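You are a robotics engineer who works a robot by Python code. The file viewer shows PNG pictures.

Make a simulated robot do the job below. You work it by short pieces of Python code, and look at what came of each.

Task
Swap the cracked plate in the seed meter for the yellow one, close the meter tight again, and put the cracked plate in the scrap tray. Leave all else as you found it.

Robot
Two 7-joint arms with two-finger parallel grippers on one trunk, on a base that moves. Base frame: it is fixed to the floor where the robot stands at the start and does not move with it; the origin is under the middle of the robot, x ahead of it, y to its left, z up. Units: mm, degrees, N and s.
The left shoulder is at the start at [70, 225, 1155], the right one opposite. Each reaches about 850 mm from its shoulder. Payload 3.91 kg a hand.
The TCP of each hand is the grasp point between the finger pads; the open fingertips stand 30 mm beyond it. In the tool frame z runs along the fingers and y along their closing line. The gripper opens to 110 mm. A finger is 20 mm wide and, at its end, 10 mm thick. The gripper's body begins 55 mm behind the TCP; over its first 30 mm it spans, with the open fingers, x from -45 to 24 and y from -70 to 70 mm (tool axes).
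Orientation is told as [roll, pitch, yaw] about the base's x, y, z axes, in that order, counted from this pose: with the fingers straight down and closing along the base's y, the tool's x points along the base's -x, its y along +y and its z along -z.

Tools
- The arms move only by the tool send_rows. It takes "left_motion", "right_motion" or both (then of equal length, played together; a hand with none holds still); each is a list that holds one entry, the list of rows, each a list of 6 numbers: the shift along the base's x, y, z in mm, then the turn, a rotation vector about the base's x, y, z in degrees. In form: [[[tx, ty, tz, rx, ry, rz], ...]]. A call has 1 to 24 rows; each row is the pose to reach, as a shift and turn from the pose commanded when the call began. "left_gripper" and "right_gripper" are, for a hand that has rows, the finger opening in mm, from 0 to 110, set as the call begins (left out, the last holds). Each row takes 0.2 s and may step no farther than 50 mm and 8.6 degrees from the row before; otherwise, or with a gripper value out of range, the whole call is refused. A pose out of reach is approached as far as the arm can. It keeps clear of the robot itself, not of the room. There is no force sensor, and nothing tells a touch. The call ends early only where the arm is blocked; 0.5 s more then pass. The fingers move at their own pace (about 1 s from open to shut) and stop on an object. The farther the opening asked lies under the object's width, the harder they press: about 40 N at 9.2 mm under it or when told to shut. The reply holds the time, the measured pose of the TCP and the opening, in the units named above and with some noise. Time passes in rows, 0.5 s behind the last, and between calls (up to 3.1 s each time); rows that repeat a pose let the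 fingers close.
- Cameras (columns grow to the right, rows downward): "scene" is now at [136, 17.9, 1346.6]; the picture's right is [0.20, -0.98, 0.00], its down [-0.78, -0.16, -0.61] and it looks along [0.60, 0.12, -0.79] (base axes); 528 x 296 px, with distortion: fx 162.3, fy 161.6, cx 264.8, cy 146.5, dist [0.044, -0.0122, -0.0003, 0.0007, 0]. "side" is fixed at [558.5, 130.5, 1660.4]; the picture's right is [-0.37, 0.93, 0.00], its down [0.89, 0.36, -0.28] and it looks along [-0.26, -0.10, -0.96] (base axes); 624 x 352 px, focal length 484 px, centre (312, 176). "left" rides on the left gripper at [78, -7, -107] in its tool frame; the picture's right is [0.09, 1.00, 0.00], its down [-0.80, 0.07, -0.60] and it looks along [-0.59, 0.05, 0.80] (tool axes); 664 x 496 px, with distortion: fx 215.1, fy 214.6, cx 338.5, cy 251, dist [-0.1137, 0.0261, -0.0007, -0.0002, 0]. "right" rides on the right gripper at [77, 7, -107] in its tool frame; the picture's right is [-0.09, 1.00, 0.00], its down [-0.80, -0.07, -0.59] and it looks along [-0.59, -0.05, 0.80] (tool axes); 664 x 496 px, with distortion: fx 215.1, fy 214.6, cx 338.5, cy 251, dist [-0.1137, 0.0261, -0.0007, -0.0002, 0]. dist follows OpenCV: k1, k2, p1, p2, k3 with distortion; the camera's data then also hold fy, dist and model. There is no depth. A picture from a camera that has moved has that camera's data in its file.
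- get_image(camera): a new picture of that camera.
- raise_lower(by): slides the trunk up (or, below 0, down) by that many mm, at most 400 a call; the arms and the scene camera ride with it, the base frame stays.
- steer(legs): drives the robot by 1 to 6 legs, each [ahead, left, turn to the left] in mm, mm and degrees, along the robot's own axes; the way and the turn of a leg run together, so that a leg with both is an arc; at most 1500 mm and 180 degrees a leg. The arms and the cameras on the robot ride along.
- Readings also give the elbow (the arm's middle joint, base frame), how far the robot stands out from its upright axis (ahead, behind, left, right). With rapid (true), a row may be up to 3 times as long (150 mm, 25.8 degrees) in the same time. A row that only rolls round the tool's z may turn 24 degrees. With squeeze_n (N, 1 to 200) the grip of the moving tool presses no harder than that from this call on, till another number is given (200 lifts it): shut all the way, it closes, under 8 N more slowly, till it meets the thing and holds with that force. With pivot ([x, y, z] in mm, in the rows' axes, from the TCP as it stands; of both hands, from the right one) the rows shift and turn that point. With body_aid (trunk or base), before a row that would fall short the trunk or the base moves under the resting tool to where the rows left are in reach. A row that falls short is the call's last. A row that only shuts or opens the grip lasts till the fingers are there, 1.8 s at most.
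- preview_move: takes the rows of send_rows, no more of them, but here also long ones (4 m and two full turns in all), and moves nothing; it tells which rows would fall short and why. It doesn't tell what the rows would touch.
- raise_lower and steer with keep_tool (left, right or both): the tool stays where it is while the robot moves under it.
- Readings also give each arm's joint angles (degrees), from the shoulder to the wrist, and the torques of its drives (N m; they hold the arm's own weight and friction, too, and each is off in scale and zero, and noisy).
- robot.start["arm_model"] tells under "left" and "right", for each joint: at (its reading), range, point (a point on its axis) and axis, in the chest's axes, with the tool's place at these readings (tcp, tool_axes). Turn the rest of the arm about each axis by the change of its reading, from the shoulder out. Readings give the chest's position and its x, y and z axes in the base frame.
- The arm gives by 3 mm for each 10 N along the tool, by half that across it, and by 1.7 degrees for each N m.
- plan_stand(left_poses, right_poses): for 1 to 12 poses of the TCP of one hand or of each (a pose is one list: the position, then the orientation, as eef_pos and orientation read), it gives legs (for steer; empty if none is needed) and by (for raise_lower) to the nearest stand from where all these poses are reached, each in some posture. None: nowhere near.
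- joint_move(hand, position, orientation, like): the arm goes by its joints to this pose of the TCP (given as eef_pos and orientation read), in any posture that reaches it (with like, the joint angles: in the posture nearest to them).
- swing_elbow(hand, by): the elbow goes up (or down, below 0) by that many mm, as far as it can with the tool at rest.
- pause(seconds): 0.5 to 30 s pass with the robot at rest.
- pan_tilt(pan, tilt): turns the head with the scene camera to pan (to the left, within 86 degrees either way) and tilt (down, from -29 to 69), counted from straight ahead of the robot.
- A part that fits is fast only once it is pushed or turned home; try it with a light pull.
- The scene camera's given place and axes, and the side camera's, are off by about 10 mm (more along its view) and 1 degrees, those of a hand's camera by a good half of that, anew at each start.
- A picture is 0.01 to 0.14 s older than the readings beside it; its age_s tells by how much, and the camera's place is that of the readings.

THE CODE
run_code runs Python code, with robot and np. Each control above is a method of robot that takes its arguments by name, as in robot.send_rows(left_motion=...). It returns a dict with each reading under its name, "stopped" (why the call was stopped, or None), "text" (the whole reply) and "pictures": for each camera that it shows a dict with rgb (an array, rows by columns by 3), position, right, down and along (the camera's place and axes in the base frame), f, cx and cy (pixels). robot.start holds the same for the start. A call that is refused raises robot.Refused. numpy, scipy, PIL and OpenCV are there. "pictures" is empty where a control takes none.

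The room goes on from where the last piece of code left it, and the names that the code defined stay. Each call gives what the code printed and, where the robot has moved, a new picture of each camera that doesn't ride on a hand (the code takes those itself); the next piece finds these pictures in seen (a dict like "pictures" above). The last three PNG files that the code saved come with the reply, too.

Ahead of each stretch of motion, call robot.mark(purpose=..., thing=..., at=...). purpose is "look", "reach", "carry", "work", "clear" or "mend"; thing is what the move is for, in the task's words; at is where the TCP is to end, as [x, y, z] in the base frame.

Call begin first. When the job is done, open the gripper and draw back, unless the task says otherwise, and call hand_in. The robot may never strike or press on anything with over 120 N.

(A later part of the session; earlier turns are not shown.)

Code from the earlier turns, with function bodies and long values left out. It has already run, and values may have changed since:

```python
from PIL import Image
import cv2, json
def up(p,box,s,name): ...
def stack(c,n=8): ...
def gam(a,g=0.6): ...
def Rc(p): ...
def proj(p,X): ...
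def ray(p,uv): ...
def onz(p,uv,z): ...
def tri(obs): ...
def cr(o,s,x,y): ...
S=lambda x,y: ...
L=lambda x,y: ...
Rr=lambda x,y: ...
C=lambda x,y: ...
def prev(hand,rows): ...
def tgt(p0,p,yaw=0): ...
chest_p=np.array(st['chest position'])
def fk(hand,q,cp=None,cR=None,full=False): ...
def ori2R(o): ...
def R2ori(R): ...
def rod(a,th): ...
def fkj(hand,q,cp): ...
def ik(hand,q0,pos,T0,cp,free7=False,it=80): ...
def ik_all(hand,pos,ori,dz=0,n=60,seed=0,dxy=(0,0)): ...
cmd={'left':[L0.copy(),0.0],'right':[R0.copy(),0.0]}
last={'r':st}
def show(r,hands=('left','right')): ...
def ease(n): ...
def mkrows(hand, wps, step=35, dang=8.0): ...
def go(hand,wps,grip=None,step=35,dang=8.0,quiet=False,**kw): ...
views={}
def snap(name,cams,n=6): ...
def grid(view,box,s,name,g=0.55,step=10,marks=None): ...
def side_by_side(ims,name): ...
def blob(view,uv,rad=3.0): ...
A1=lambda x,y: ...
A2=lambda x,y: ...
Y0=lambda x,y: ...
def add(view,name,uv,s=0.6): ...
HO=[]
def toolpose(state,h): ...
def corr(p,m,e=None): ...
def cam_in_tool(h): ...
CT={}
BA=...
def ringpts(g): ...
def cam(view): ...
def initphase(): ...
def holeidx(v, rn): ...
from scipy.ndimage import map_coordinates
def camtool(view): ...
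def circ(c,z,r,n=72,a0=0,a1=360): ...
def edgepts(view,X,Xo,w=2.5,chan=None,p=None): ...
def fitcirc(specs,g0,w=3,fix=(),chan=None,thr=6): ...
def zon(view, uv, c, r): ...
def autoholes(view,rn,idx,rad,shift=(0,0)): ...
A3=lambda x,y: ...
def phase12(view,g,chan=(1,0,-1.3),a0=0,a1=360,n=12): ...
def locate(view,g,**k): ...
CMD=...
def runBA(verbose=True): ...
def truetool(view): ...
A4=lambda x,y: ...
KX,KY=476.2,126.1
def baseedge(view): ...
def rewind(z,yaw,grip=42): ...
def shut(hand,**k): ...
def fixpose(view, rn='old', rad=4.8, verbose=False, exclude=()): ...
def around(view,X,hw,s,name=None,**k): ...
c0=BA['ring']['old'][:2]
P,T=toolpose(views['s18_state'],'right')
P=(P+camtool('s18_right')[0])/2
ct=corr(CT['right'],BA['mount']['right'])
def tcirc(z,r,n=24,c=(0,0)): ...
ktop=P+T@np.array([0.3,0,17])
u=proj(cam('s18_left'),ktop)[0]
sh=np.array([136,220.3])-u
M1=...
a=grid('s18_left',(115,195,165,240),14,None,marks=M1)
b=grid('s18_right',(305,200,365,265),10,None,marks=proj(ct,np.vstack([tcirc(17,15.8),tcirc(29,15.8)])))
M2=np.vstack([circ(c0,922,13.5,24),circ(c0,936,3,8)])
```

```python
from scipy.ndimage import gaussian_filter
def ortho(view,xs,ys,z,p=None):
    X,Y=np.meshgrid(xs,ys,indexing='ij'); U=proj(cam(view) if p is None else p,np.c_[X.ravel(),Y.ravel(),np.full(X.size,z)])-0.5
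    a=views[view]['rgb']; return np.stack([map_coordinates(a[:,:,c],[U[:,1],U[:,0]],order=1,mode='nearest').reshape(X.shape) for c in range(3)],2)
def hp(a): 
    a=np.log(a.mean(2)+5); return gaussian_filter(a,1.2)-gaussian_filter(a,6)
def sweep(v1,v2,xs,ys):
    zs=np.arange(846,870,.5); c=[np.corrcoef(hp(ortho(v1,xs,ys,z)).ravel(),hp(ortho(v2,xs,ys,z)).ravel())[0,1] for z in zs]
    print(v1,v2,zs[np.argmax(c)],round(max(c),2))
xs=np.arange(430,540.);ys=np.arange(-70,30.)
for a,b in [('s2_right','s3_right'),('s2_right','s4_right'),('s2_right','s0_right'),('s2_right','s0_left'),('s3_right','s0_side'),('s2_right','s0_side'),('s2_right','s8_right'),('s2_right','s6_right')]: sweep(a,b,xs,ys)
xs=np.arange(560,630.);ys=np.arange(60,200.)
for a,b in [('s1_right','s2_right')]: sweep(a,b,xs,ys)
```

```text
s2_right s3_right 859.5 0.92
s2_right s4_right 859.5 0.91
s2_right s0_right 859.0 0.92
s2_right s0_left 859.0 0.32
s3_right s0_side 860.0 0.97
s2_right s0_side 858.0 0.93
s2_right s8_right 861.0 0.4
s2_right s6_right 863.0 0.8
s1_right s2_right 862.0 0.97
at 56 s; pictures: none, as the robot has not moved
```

```python
r=go('right',[((472,-28,892.5),-60,2)])
snap('s20',['right','left'])
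print(camtool('s20_right')[0])
side_by_side([around('s20_left',(471,-29,872),28,12),grid('s20_right',(295,190,375,275),8,None)],'a.png')
def scale_shift(v1,v2,box):
    a=views[v1]['rgb'].mean(2).astype(np.float32)[box[1]:box[3],box[0]:box[2]]; b=views[v2]['rgb'].mean(2).astype(np.float32)[box[1]:box[3],box[0]:box[2]]
    W=np.eye(2,3,dtype=np.float32); cc,W=cv2.findTransformECC(a,b,W,cv2.MOTION_AFFINE,(3,100,1e-6),None,3); return cc,W.round(4).tolist()
print(scale_shift('s19_right','s20_right',(300,10,520,160)))
```

```text
t 56.7 stopped None
right [470.4, -29.9, 895.0] [0.1, -0.1, -60.0] gap 30.8 q [115.8, 11.7, -121.6, 97.1, -61.2, 21.7, -126.1] tq [16.68, -0.09, 7.84, -2.51, 0.68, 0.0, -0.02]
chest [2.9, 0.9, 1156.1]
[472.03 -30.01 896.44]
(0.9912174673963274, [[1.003499984741211, -0.002300000051036477, 0.25920000672340393], [0.000699999975040555, 1.0024000406265259, -0.013199999928474426]])
at 57 s; pictures: scene, side, a.png
```

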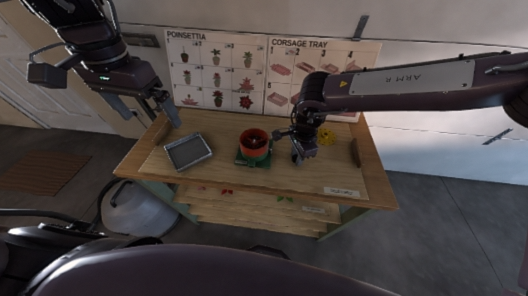

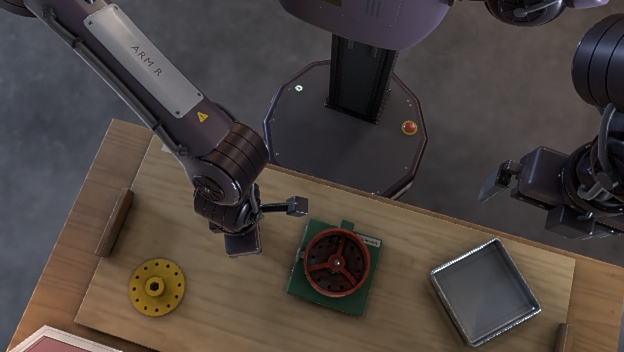

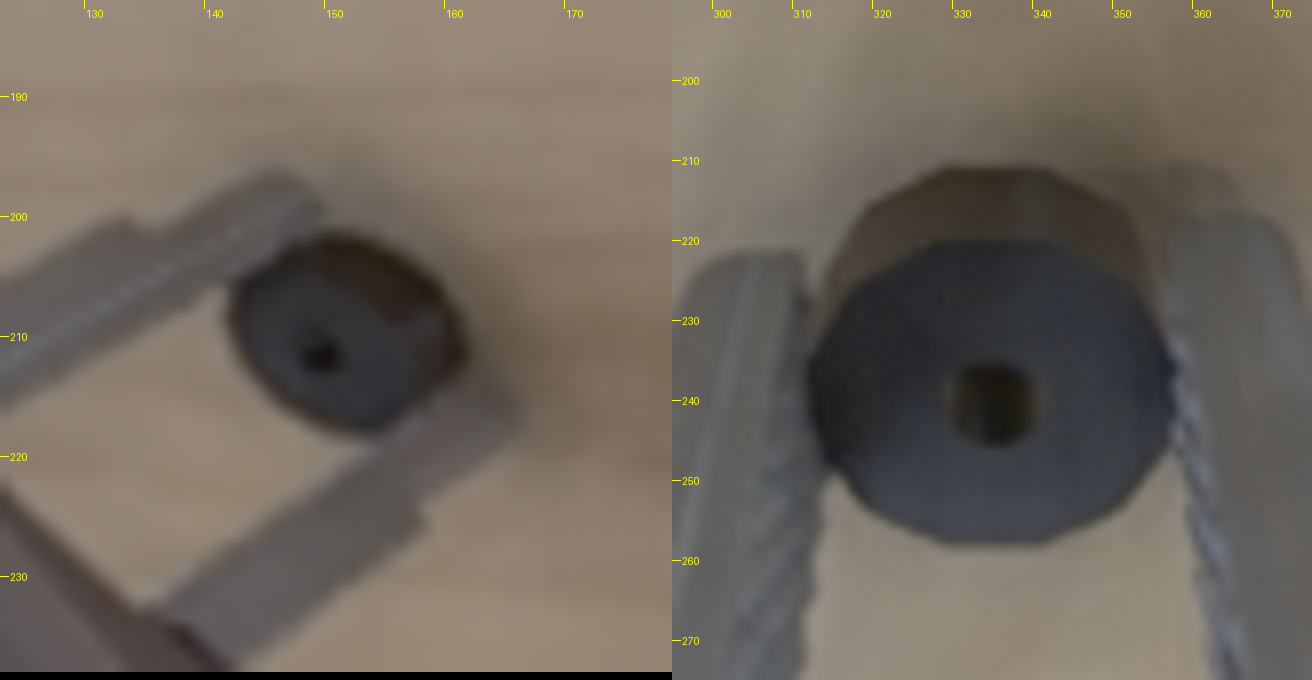

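```python
print('poster bottom corner',tri([(cam('s3_right'),np.array([82,517])/2),(cam('s1_right'),np.array([1014,585])/2),(cam('s1_scene'),np.array([358.5,121.5]))]))
print('poster top corner',tri([(cam('s1_side'),np.array([100,715])/2.2),(cam('s18_scene'),np.array([382,41.5]))]))
print('board far corner',onz(cam('s0_side'),np.array([165,707])/2.2,859.5), onz(cam('s2_right'),np.array([225,541])/2,859.5))
print('poster foot',onz(cam('s2_right'),np.array([[288,42],[198,553]])/2,850))
yr=BA['ring']['yel']
yh=fitcirc([('s0_side',0,360),('s3_right',-170,170),('s4_right',-170,170)],[yr[0],yr[1],875.5,15],w=1.5,fix=(0,1),chan=(-1,-1,-1),thr=3)
yo=fitcirc([('s0_side',0,360),('s3_right',-80,60),('s4_right',-80,60)],[yr[0],yr[1],863.5,45],w=2.5,fix=(0,1),chan=(0,0,1),thr=3)
def hexpts(c,z,r,ph): 
    a=np.radians(ph+60*np.arange(6)); return np.c_[c[0]+r*np.cos(a),c[1]+r*np.sin(a),np.full(6,z)]
def orthoim(view,c,hw,z,s=10,g=0.55,p=None):
    xs=c[0]+np.arange(hw,-hw,-1/s)-.5/s; ys=c[1]+np.arange(hw,-hw,-1/s)-.5/s   # up = +x, left = +y
    return Image.fromarray(gam(ortho(view,xs,ys,z,p),g).astype(np.uint8))
side_by_side([orthoim(v,yr,22,875.7) for v in ('s0_side','s3_right','s4_right')],'a.png')
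q=np.array(last['r']['right_joint angles'])
for yaw in (-60,-120,-180,-360):
    rows,_,_=mkrows('right',[((472,-28,950),-60,1),((612,-132,960),yaw,3),((612,-132,895),yaw,1)]); print(yaw,prev('right',rows))
```

```text
poster bottom corner (array([ 736.46, -280.52,  852.64]), [array([-0. ,  0.3]), array([0.4, 0.3]), array([-0.1,  0.3])])
poster top corner (array([ 660.34, -151.33, 1177.25]), [array([-26.5, -16.1]), array([-14. ,   3.4])])
board far corner [[ 709.46 -233.98  859.5 ]] [[647.53 512.99 859.5 ]]
poster foot [[702.25 145.12 850.  ]
 [668.83 567.46 850.  ]]
circle [ 611.87 -134.29  874.9    15.04] med res 0.26 134
circle [ 611.87 -134.29  863.8    43.41] med res 0.52 126
-60 every row is in reach
-120 every row is in reach
-180 every row is in reach
-360 every row is in reach
at 57 s; pictures: scene, side, a.png
```

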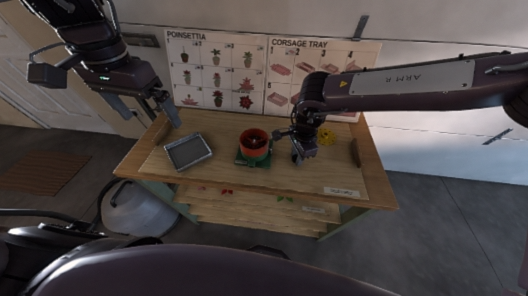

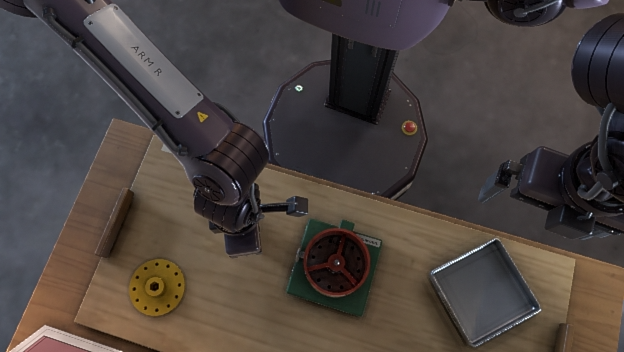

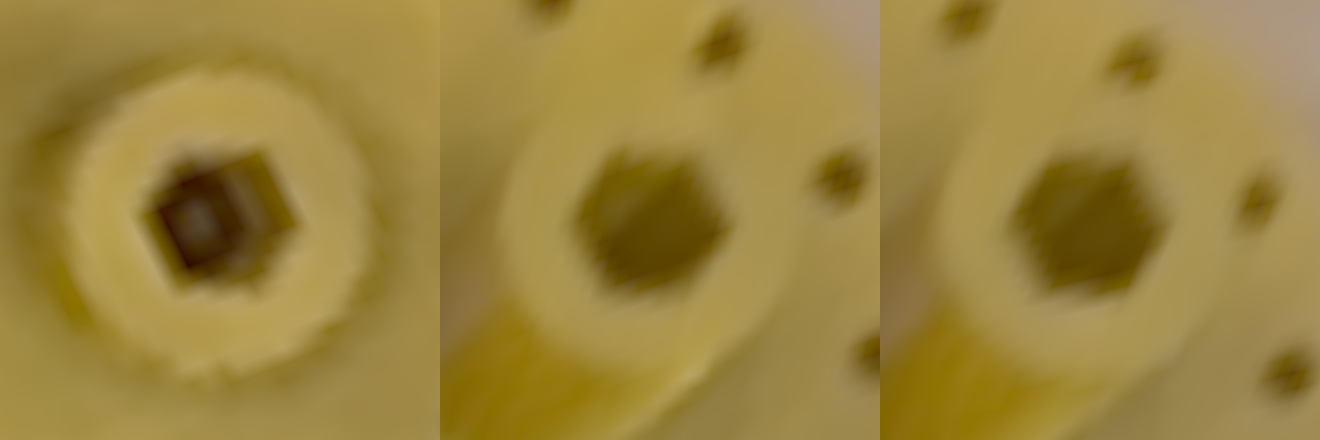

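```python
robot.mark(purpose='clear',thing='knob of the seed meter',at=[471,-30,940])
r=go('right',[((472,-28,895),-60,1),((472,-28,895.5),-60,2),((472,-28,912),-60,1),((474,-30,940),-60,1)],grip=52)
snap('s21',['right'])
robot.mark(purpose='reach',thing='yellow plate',at=[612,-134,896])
r=go('right',[((505,-52,958),-64,1),((545,-80,962),-69,1),((582,-108,958),-73,1),((606,-127,948),-75,1),((613.5,-132.5,938),-76,1)])
snap('s22',['right','left','side','scene'])
CMD['s22_right']=((613.5,-132.5,938),-76)
up(gam(views['s22_right']['rgb'],0.7),None,2,'b.png')
side_by_side([around('s22_left',(471,-29,872),28,10),grid('s21_right',(295,170,375,255),7,None)],'a.png')
ql=np.array(last['r']['left_joint angles'])
for pos,yaw in [((465,150,1060),-30),((474,124,945),-30),((585,275,900),-30),((422,360,900),-30)]:
    s=ik('left',[115,30,-115,102,-73,19,130],np.array(pos,float),ori2R((0,0,yaw)),chest_p); print(pos,s[0] if s else None)
qe=ik('left',[115,30,-115,102,-73,19,130],np.array((465,150,1060.)),ori2R((0,0,-30)),chest_p)[0]
for s in np.linspace(0,1,9):
    P,T=fk('left',ql+(qe-ql)*s); print(P,T[:,2])
```

```text
t 58.2 stopped None
right [472.3, -31.8, 939.3] [0.1, -0.1, -60.0] gap 51.4 q [120.7, 13.2, -119.2, 97.7, -64.6, 26.3, -127.1] tq [19.16, 0.92, 8.83, -3.82, 0.01, 0.15, -0.04]
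chest [3.3, 1.2, 1155.9]
t 59.6 stopped None
right [611.0, -134.7, 938.0] [0.1, -0.3, -75.8] gap 51.4 q [115.0, 10.5, -132.1, 64.9, -66.0, 37.2, -140.9] tq [25.33, 0.73, 6.94, -4.05, 0.11, -0.07, 0.02]
chest [5.3, 1.7, 1156.2]
(465, 150, 1060) [ 132.26   32.1  -113.93  101.44  -83.96   34.3   123.6 ]
(474, 124, 945) [ 116.77   29.73 -114.39  102.29  -74.89   20.3   130.29]
(585, 275, 900) [ 111.22   32.14 -127.85   72.49  -70.16   24.74   98.73]
(422, 360, 900) [ 125.1    69.14 -130.24  110.45  -79.37    8.65   97.85]
[ 346.43  324.99 1123.44] [ 0. -0. -1.]
[ 346.47  360.76 1114.18] [ 0.11 -0.23 -0.97]
[ 358.13  361.7  1088.99] [ 0.16 -0.45 -0.88]
[ 381.84  328.07 1065.06] [ 0.13 -0.61 -0.78]
[ 407.07  269.94 1052.31] [ 0.04 -0.69 -0.72]
[ 423.61  204.87 1048.72] [-0.08 -0.67 -0.74]
[ 431.67  153.19 1046.75] [-0.15 -0.54 -0.83]
[ 442.06  132.06 1045.78] [-0.13 -0.31 -0.94]
[ 465.  150. 1060.] [-0. -0. -1.]
at 60 s; pictures: scene, side, b.png, a.png
```

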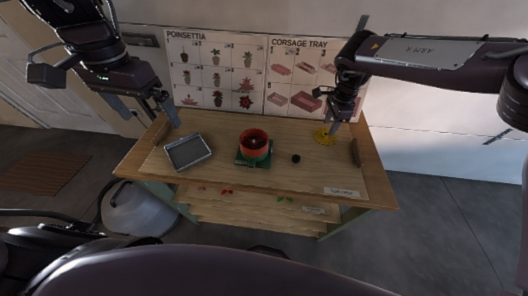

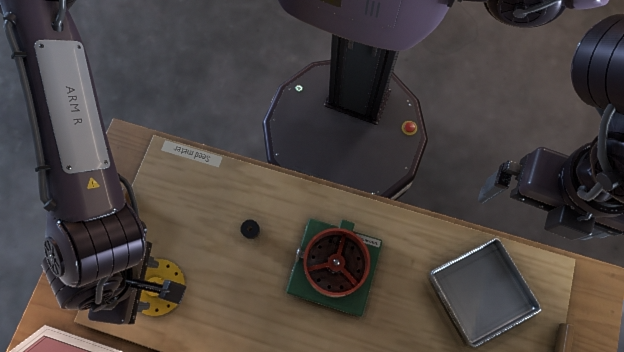

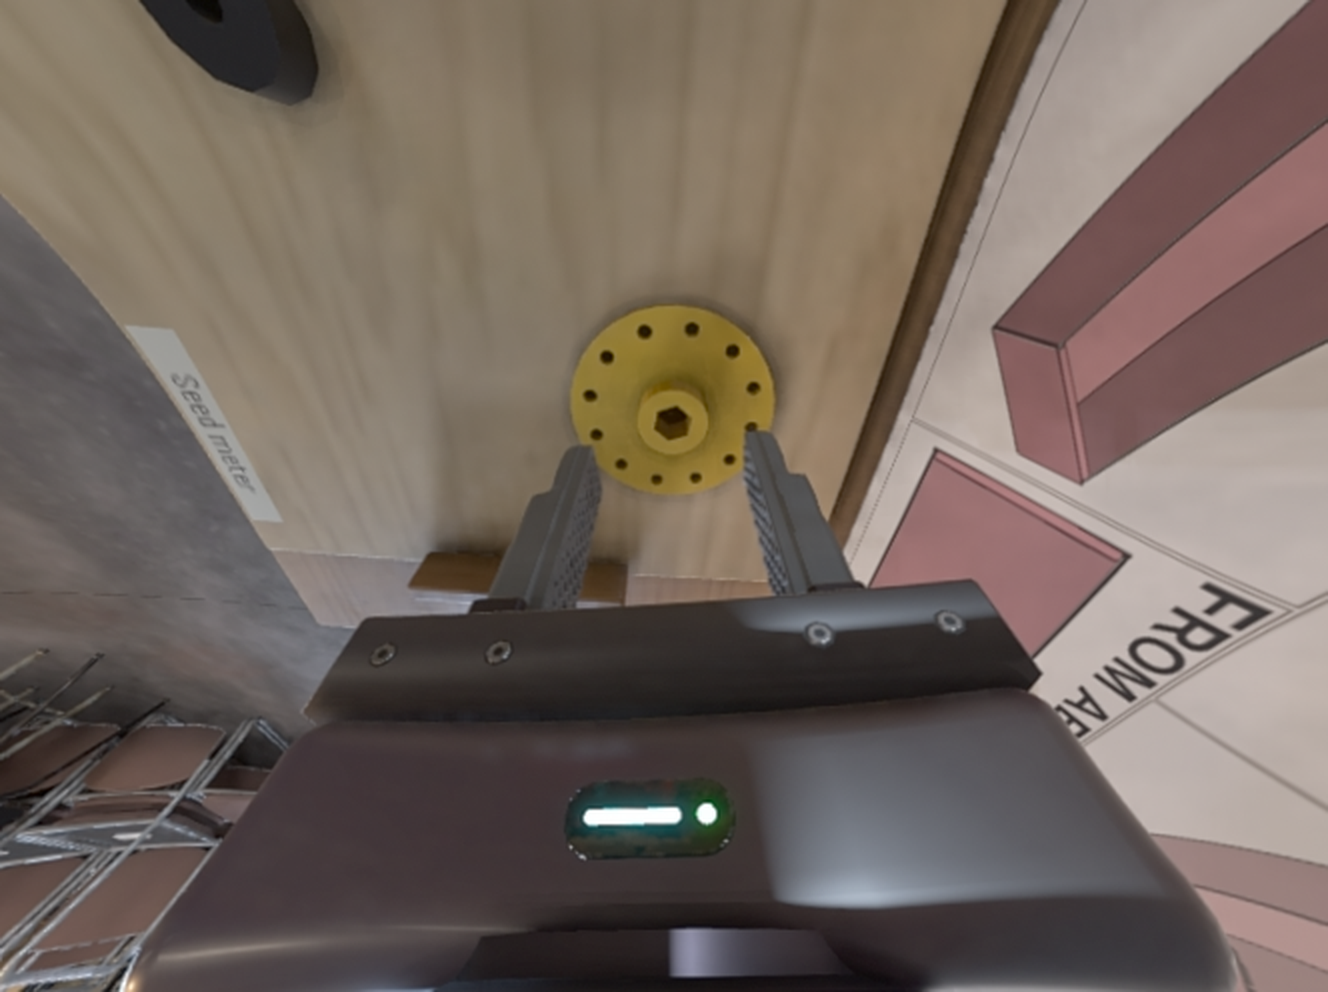

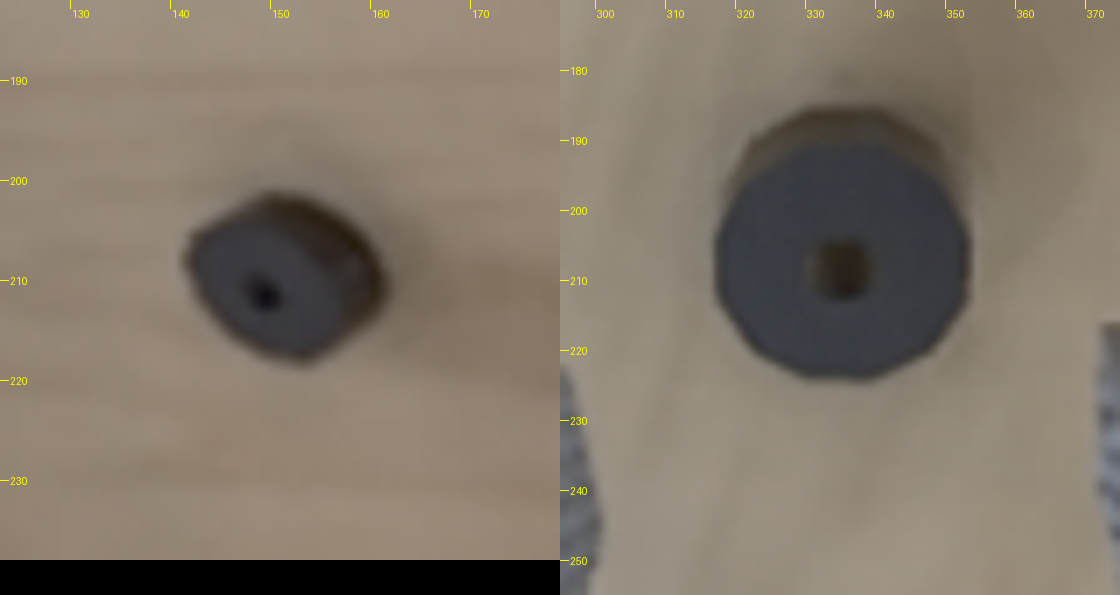

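```python
robot.mark(purpose='reach',thing='hopper (cover) of the seed meter',at=[474,124,945])
r=robot.joint_move(hand='left',position=[468,135,1050],orientation=[0,0,-30],like=[130,31,-116,102,-80,33,125]); last['r']=r
show(r); cmd['left']=[np.array([468,135,1050.]),-30.]
snap('s23',['left','side','scene'])
CMD['s23_left']=((468,135,1050),-30)
up(gam(views['s23_left']['rgb'],0.7),None,2,'a.png')
around('s23_left',(474,124,920),70,7,'b.png',marks=proj(cam('s23_left'),np.vstack([ringpts(BA['ring']['old']),circ(c0,942,49.5)])))
```

```text
t 65.3 stopped None
left [468.5, 134.2, 1050.5] [-0.2, 0.1, -30.3] gap 110.0 q [140.2, 26.9, -125.3, 104.2, -70.6, 40.0, 130.1] tq [14.51, 0.21, 6.5, -4.65, -0.19, 0.03, -0.05]
right [610.9, -135.0, 937.9] [0.2, -0.3, -75.8] gap 51.4 q [115.6, 10.5, -132.5, 65.6, -65.4, 37.4, -140.3] tq [24.53, 0.77, 6.83, -4.62, 0.01, 0.02, -0.03]
chest [5.7, 0.1, 1154.3]
at 65 s; pictures: scene, side, a.png, b.png
```

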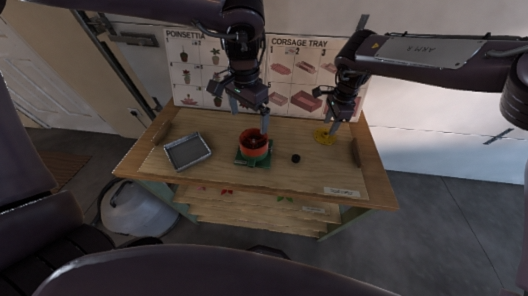

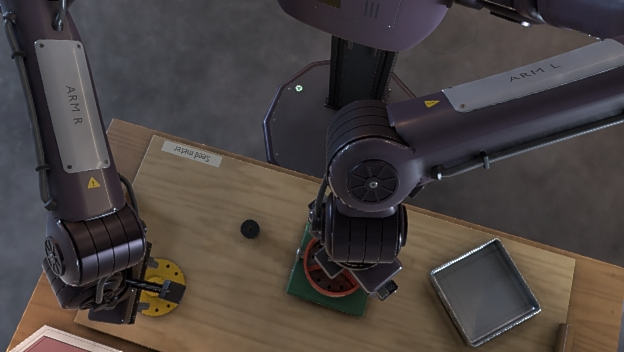

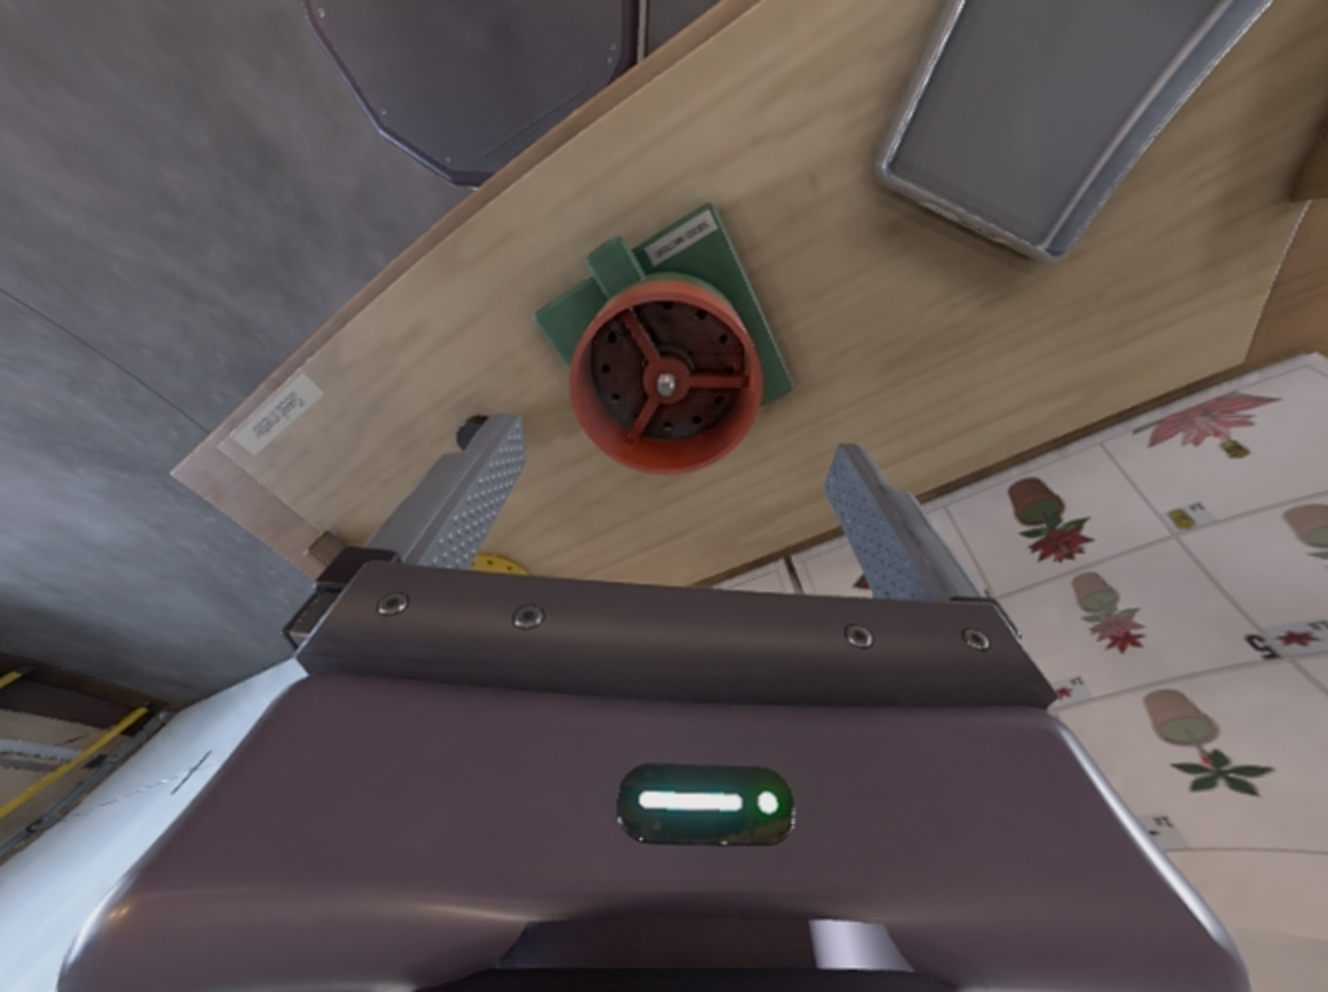

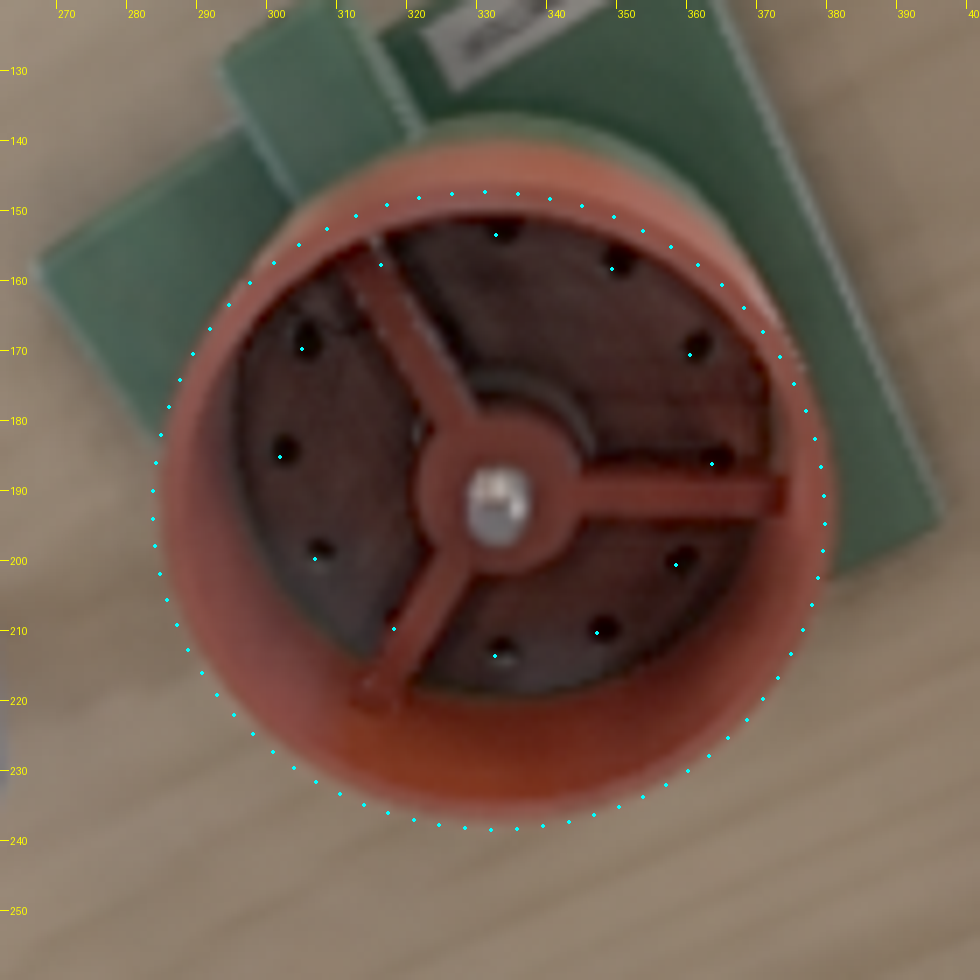

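```python
autoholes('s23_left','old',[0,1,2,4,8,9,10],3.3,(1,-1))
autoholes('s22_right','yel',[i for i in range(12) if not (368<proj(cam('s22_right'),ringpts(BA['ring']['yel'])[i])[0][0] and proj(cam('s22_right'),ringpts(BA['ring']['yel'])[i])[0][1]>205)],4.2)
for n,uv in [('base_nr',(533,316)),('base_nl',(711,204)),('base_fl',(794,388)),('tray_r',(879,174)),('tray_f',(1053,260))]: add('s23_left',n,np.array(uv)/2,1.0)
add('s22_right','yhub',np.array([673,422])/2,.7)
runBA()
c0=BA['ring']['old'][:2]
r=go('left',[((474,124,984),-30,3)])
snap('s24',['left'])
CMD['s24_left']=((474,124,984),-30)
around('s24_left',(474,124,925),90,5.5,'b.png',marks=proj(cam('s24_left'),np.vstack([ringpts(BA['ring']['old']),circ(c0,942,49.5)])))
```

```text
s23_left old [[0.3, 0.4], [-0.1, 0.5], [-0.5, 0.0], [0.2, -0.2], [-0.1, -0.0], [-0.0, -0.6], [-1.5, -2.3]]
s22_right yel [[2.3, 1.2], [2.6, 1.4], [2.8, 1.5], [3.1, 1.6], [3.1, 1.5], [3.0, 1.3], [2.8, 1.2], [2.7, 0.9], [2.4, 0.8], [2.3, 0.8], [2.2, 0.9]]
s0_side tray_r [ 1.86 -1.27]
s3_right tray_r [-2.02  0.58]
s0_left old 1 rms 0.04; s0_left yel 10 rms 0.17; s0_right yel 6 rms 0.10; s0_side old 8 rms 0.13; s0_side yel 12 rms 0.07; s1_right old 7 rms 0.26; s1_right yel 4 rms 0.09; s22_right yel 11 rms 0.05; s23_left old 7 rms 0.74; s2_right old 6 rms 0.38; s3_right old 5 rms 0.19; s3_right yel 12 rms 0.13; s4_right old 2 rms 0.14; s4_right yel 12 rms 0.15; right tips [ 0.31 -0.19  0.51  0.4  -0.7  -0.09 -0.49  1.08  0.43  0.13  0.17  0.6  -0.32 -0.36]
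left tips [ 0.35 -0.36 -0.15  0.42  0.45 -0.24 -0.51  0.17]
mount side [-4.8, -5.81, -10.38, 0.08, -0.52, 0.18]
mount scene [-1.65, -1.04, -13.6, 0.31, -0.01, -0.63]
mount left [-1.44, 0.12, 5.08, 0.54, 0.28, -0.55]
mount right [0.74, -2.93, 2.73, 0.67, 0.58, 0.22]
pts base_fl [531.65, 192.62, 865.93]
pts base_fr [541.58, 66.19, 869.15]
pts base_nl [405.48, 182.1, 865.64]
pts base_nr [415.97, 55.92, 866.13]
pts board_nl [315.63, 491.54, 856.51]
pts board_nr [375.46, -263.37, 855.14]
pts knob [474.14, 124.18, 941.73]
pts tray_f [510.72, 365.16, 876.01]
pts tray_l [418.12, 449.64, 879.87]
pts tray_n [335.52, 355.17, 879.51]
pts tray_r [426.9, 271.93, 874.81]
pts yhub [612.72, -134.89, 874.05]
ring old [473.97, 123.96, 902.24, 36.77, 4.41]
ring yel [612.83, -135.22, 861.9, 36.82, -3.17]
s0_left tool [ 350.75  325.47 1123.3 ] [-0.08  0.11 -0.14] minus cmd 
s0_right tool [ 305.01  -40.93 1129.72] [ 0.05 -0.02 -0.05] minus cmd [ 0.21 -0.03 -0.28]
s1_right tool [ 429.57   74.07 1059.3 ] [ -0.11   0.02 -99.92] minus cmd [-0.43 -0.93 -0.7 ]
s22_right tool [ 611.74 -134.65  937.67] [  0.06  -0.26 -75.8 ] minus cmd [-1.76 -2.15 -0.33]
s23_left tool [ 468.7   134.78 1050.54] [ -0.2    0.11 -30.23] minus cmd [ 0.7  -0.22  0.54]
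s2_right tool [ 472.45  125.73 1019.3 ] [  0.33  -0.11 139.81] minus cmd [-1.55 -1.27 -0.7 ]
s3_right tool [473.93 122.67 989.3 ] [-0.12  0.28 25.11] minus cmd [-1.57 -1.83 -0.7 ]
s4_right tool [472.38 123.13 958.89] [-0.07 -0.04 18.  ] minus cmd [-2.62 -2.17 -0.11]
t 66.4 stopped None
left [474.2, 123.6, 983.1] [-0.2, 0.2, -30.3] gap 110.0 q [132.2, 25.6, -126.6, 105.4, -64.7, 31.9, 134.5] tq [14.85, 0.35, 6.63, -4.14, -0.02, 0.01, -0.09]
chest [6.0, 0.1, 1154.3]
at 66 s; pictures: scene, side, b.png
```

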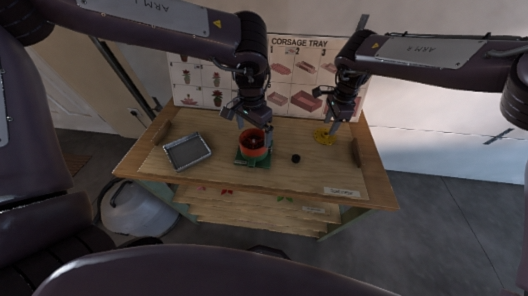

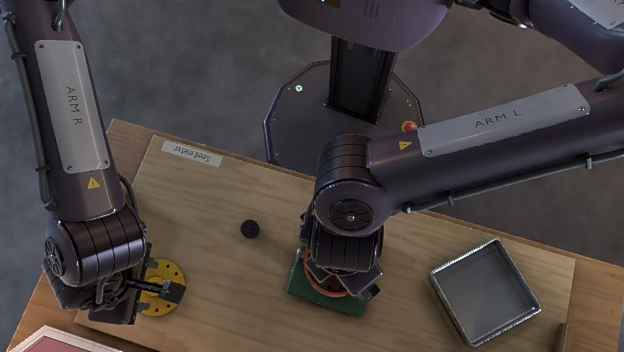

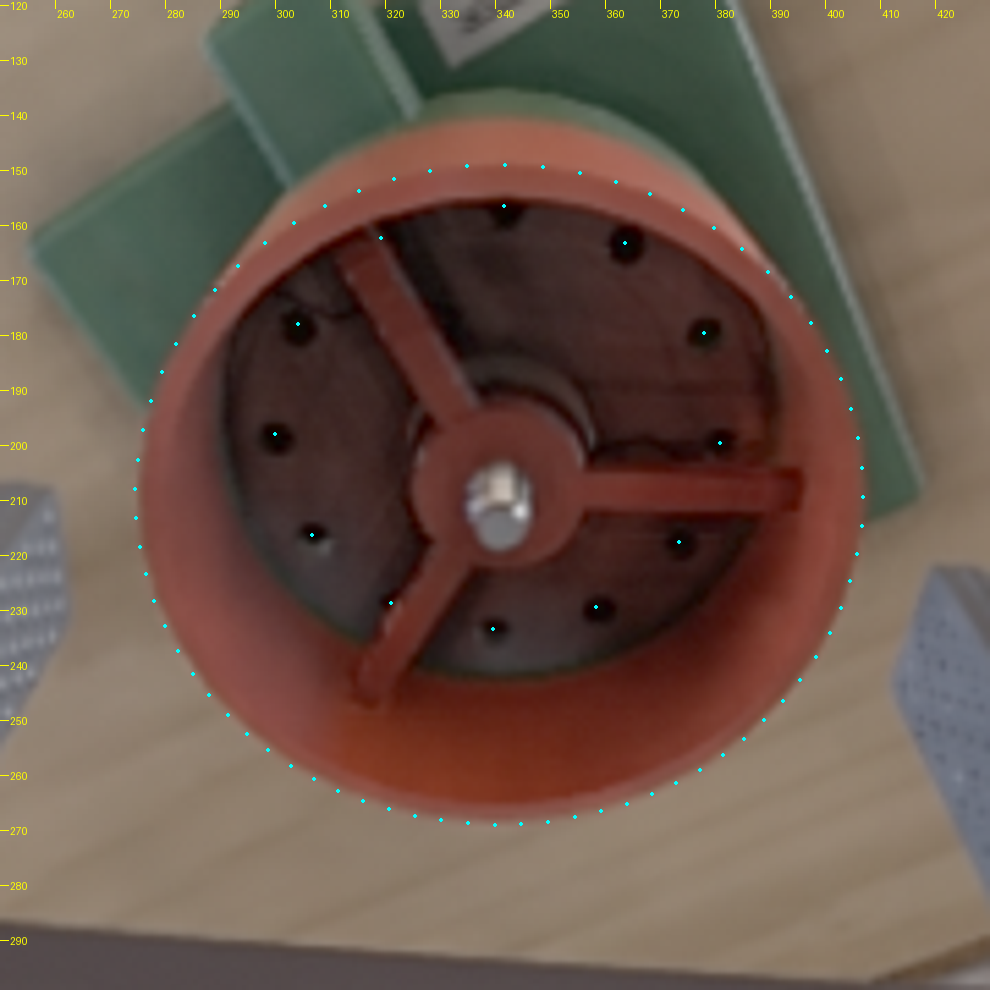

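```python
HO[:]=[h for h in HO if not (h[0]=='s23_left' and np.linalg.norm(h[2]-proj(cam('s23_left'),ringpts(BA['ring']['old'])[10])[0])<4)]
autoholes('s24_left','old',[0,1,2,4,5,8,9],4.2)
runBA(False); c0=BA['ring']['old'][:2]
def axisz(view,uv,c=None):
    c=c0 if c is None else c
    p=cam(view); d=ray(p,uv)[0]; o=p['position']; t=(c[:2]-o[:2])@d[:2]/(d[:2]@d[:2]); return o+t*d
print('stud top',axisz('s24_left',(340.5,215.2)),axisz('s23_left',(332.8,195)),'hub top',axisz('s24_left',(340.7,207.5)))
P,T=truetool('s24_left'); print(P,c0)
d=c0-P[:2]; HX,HY=np.array([474,124])+np.clip(d,-1,1); print(HX,HY)
r=go('left',[((HX,HY,960),-30,1),((HX,HY,950),-30,1),((HX,HY,946),-30,1)])
r=shut('left',squeeze_n=20)
snap('s25',['left','scene'])
CMD['s25_left']=((HX,HY,946),-30)
around('s25_left',(474,124,925),110,4.5,'b.png',marks=proj(cam('s25_left'),np.vstack([ringpts(BA['ring']['old']),circ(c0,941.5,49.2)])))
```

```text
s24_left old [[1.0, 0.7], [0.5, -0.3], [-0.6, 0.1], [0.3, 0.4], [0.2, 1.7], [0.2, 0.8], [0.3, -0.5]]
stud top [473.91 123.59 935.14] [473.97 123.77 935.46] hub top [473.99 123.77 920.7 ]
[473.48 123.49 983.78] [474.08 123.98]
474.60040031735736 124.48479364316022
t 67.4 stopped None
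left [475.3, 124.2, 946.3] [-0.2, 0.1, -30.3] gap 110.0 q [126.6, 26.2, -126.3, 105.4, -63.5, 26.4, 134.7] tq [15.12, -0.46, 6.89, -3.84, -0.07, 0.14, -0.11]
chest [5.8, 0.0, 1154.5]
t 68.8 stopped None
left [475.2, 124.4, 946.3] [-0.2, -0.1, -30.2] gap 97.9 q [126.6, 26.3, -126.3, 105.6, -63.5, 26.0, 134.8] tq [14.42, -0.63, 6.4, -3.77, -0.21, 0.04, -0.05]
chest [5.5, 0.0, 1154.5]
at 69 s; pictures: scene, side, b.png
```

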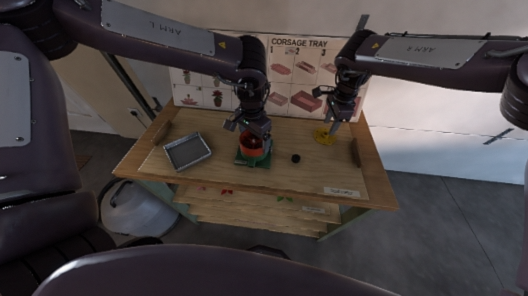

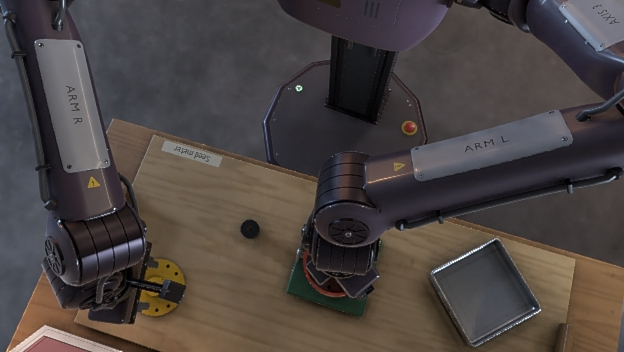

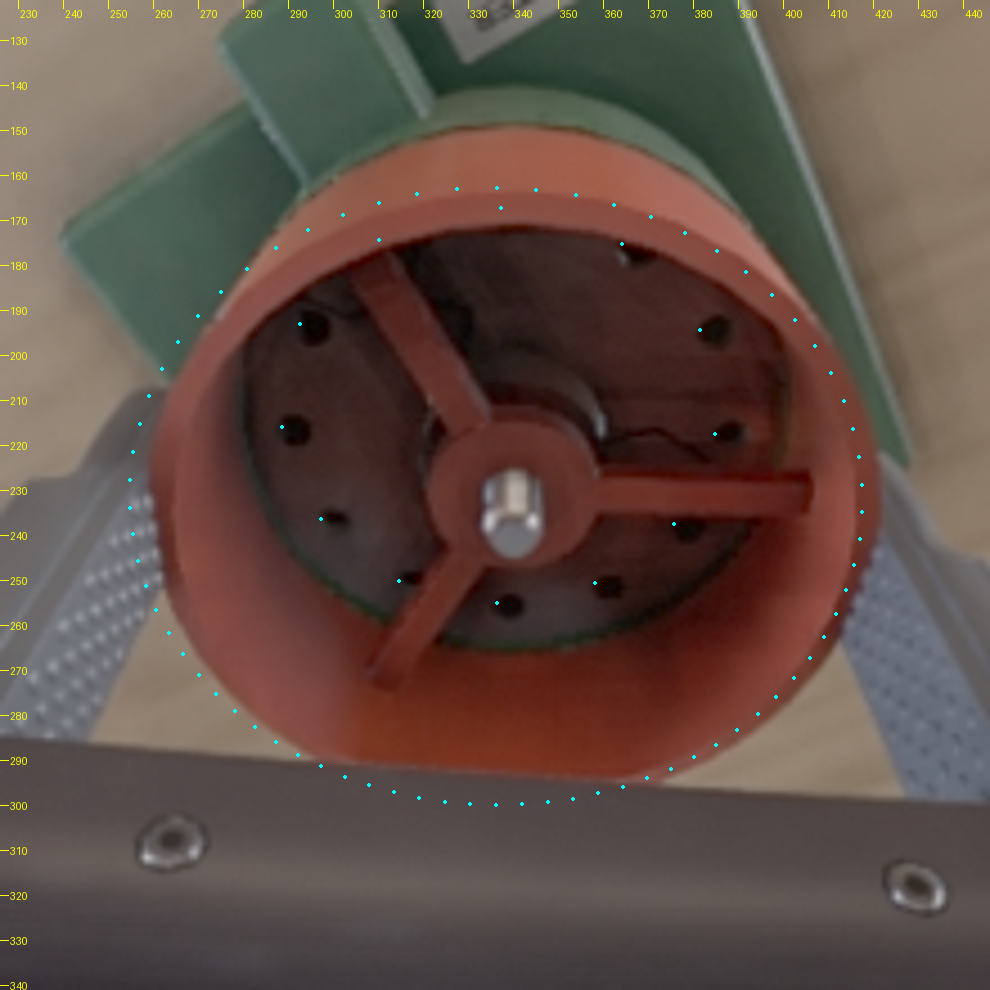

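```python
robot.mark(purpose='carry',thing='hopper (cover) of the seed meter',at=[582,272,901])
r=go('left',[((HX,HY,950),-30,1),((HX,HY,958),-30,1),((HX,HY,972),-30,1),((HX,HY,992),-30,1)])
snap('s26',['left','scene','right'])
CMD['s26_left']=((HX,HY,992),-30)
around('s26_left',(474,124,950),110,4.5,'b.png')
around('s26_scene',(474,124,935),34,14,'a.png')
```

```text
t 69.9 stopped None
left [473.6, 125.0, 990.4] [-0.2, 0.0, -30.2] gap 97.9 q [131.1, 26.9, -123.7, 104.7, -68.2, 31.3, 132.9] tq [15.5, -0.5, 7.18, -3.82, -0.2, 0.09, -0.05]
chest [5.5, 0.0, 1154.5]
at 70 s; pictures: scene, side, b.png, a.png
```

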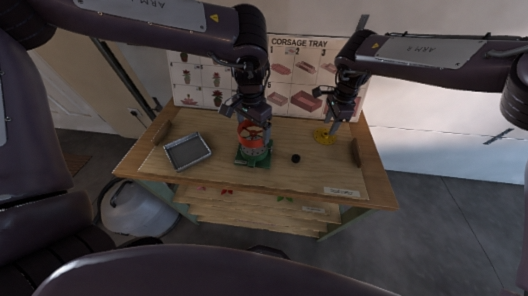

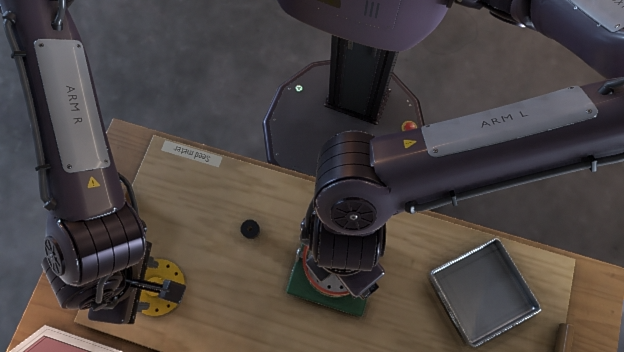

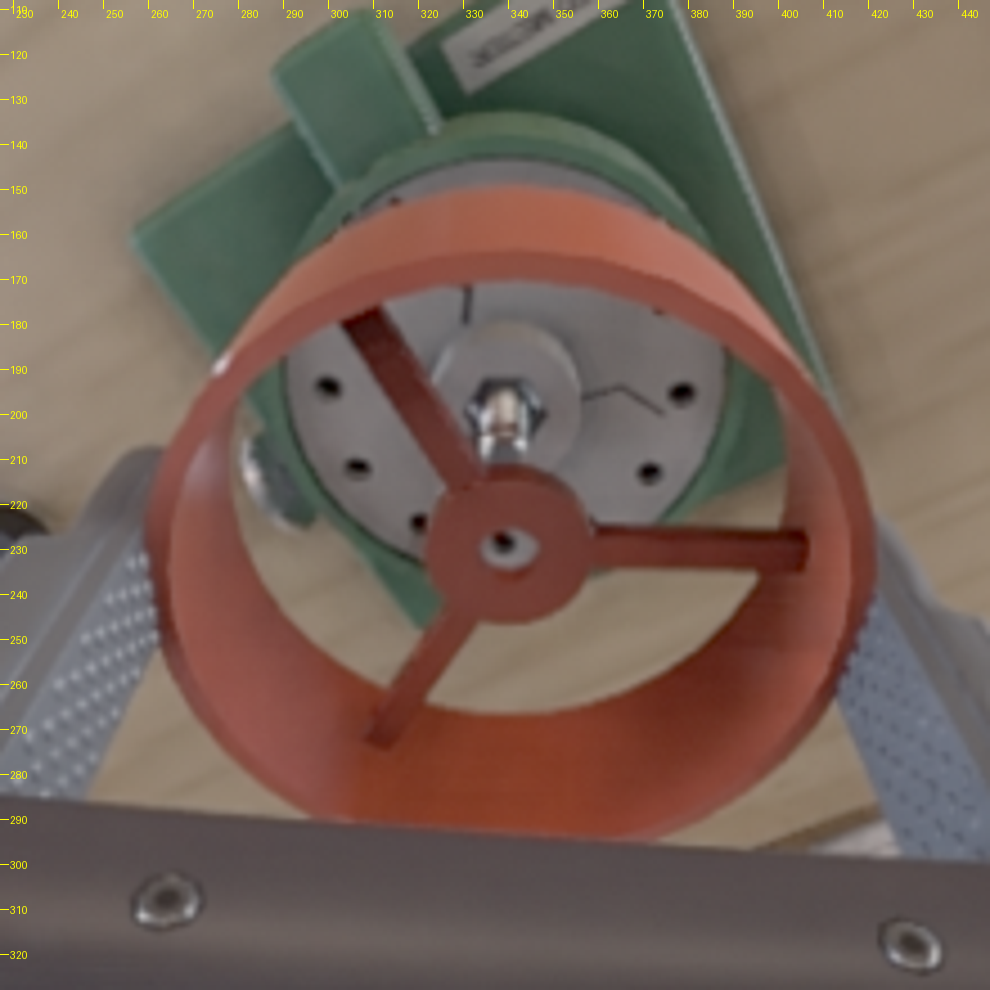

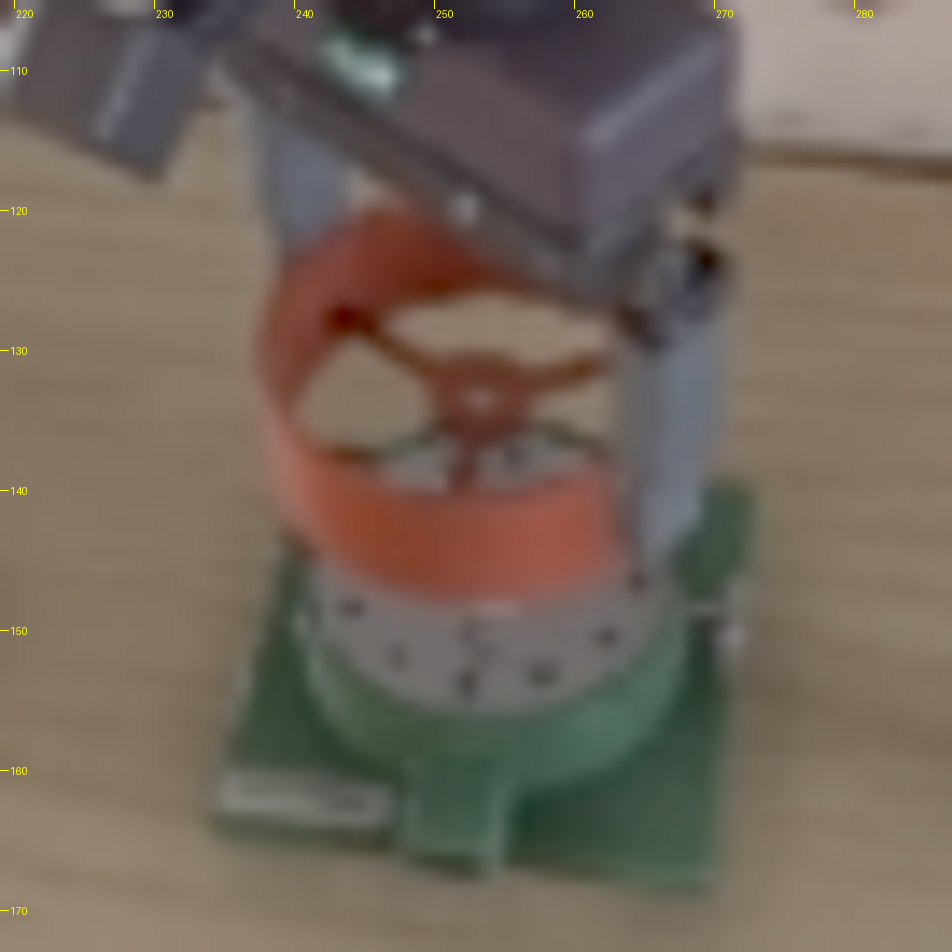

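```python
ctl=corr(CT['left'],BA['mount']['left'])
def cylhit(p,uv,c,r):
    v=ray(p,uv)[0]; o=np.array(p['position']); d=o[:2]-np.array(c[:2]); a=v[:2]@v[:2]; b=d@v[:2]; D=b*b-a*(d@d-r*r)
    return [o+v*t for t in ((-b-np.sqrt(D))/a,(-b+np.sqrt(D))/a)]
hc=onz(ctl,(340.3,229.3),25.5)[0]; print('hub centre in tool',hc,onz(ctl,(340,163.3),4.5))
print('bottom',cylhit(ctl,(340,149),hc,49.2)[0],cylhit(ctl,(340,266.6),hc,44.8)[1])
PX,PY=582,272
r=go('left',[((486,141,996),-30,1),((508,170,997),-30,1),((534,206,990),-30,1),((558,239,975),-30,1),((575,262,953),-30,1),((PX,PY,928),-30,1),((PX,PY,912),-30,1),((PX,PY,904),-30,1),((PX,PY,901),-30,1)])
snap('s27',['left','scene','side'])
CMD['s27_left']=((PX,PY,901),-30)
around('s27_side',(474,124,910),42,11,'a.png')
up(gam(views['s27_left']['rgb'],0.7),None,2,'b.png')
```

```text
hub centre in tool [ 0.26  0.11 25.5 ] [[49.12 -5.23  4.5 ]]
bottom [49.19 -5.11 41.8 ] [-44.31   4.58  38.89]
t 72.0 stopped None
left [581.9, 273.2, 900.4] [-0.2, 0.0, -30.2] gap 97.9 q [113.9, 32.8, -130.5, 76.3, -67.9, 25.4, 101.2] tq [18.99, -1.23, 7.02, -3.27, -0.03, 0.02, -0.02]
chest [6.1, 0.2, 1154.7]
at 72 s; pictures: scene, side, a.png, b.png
```

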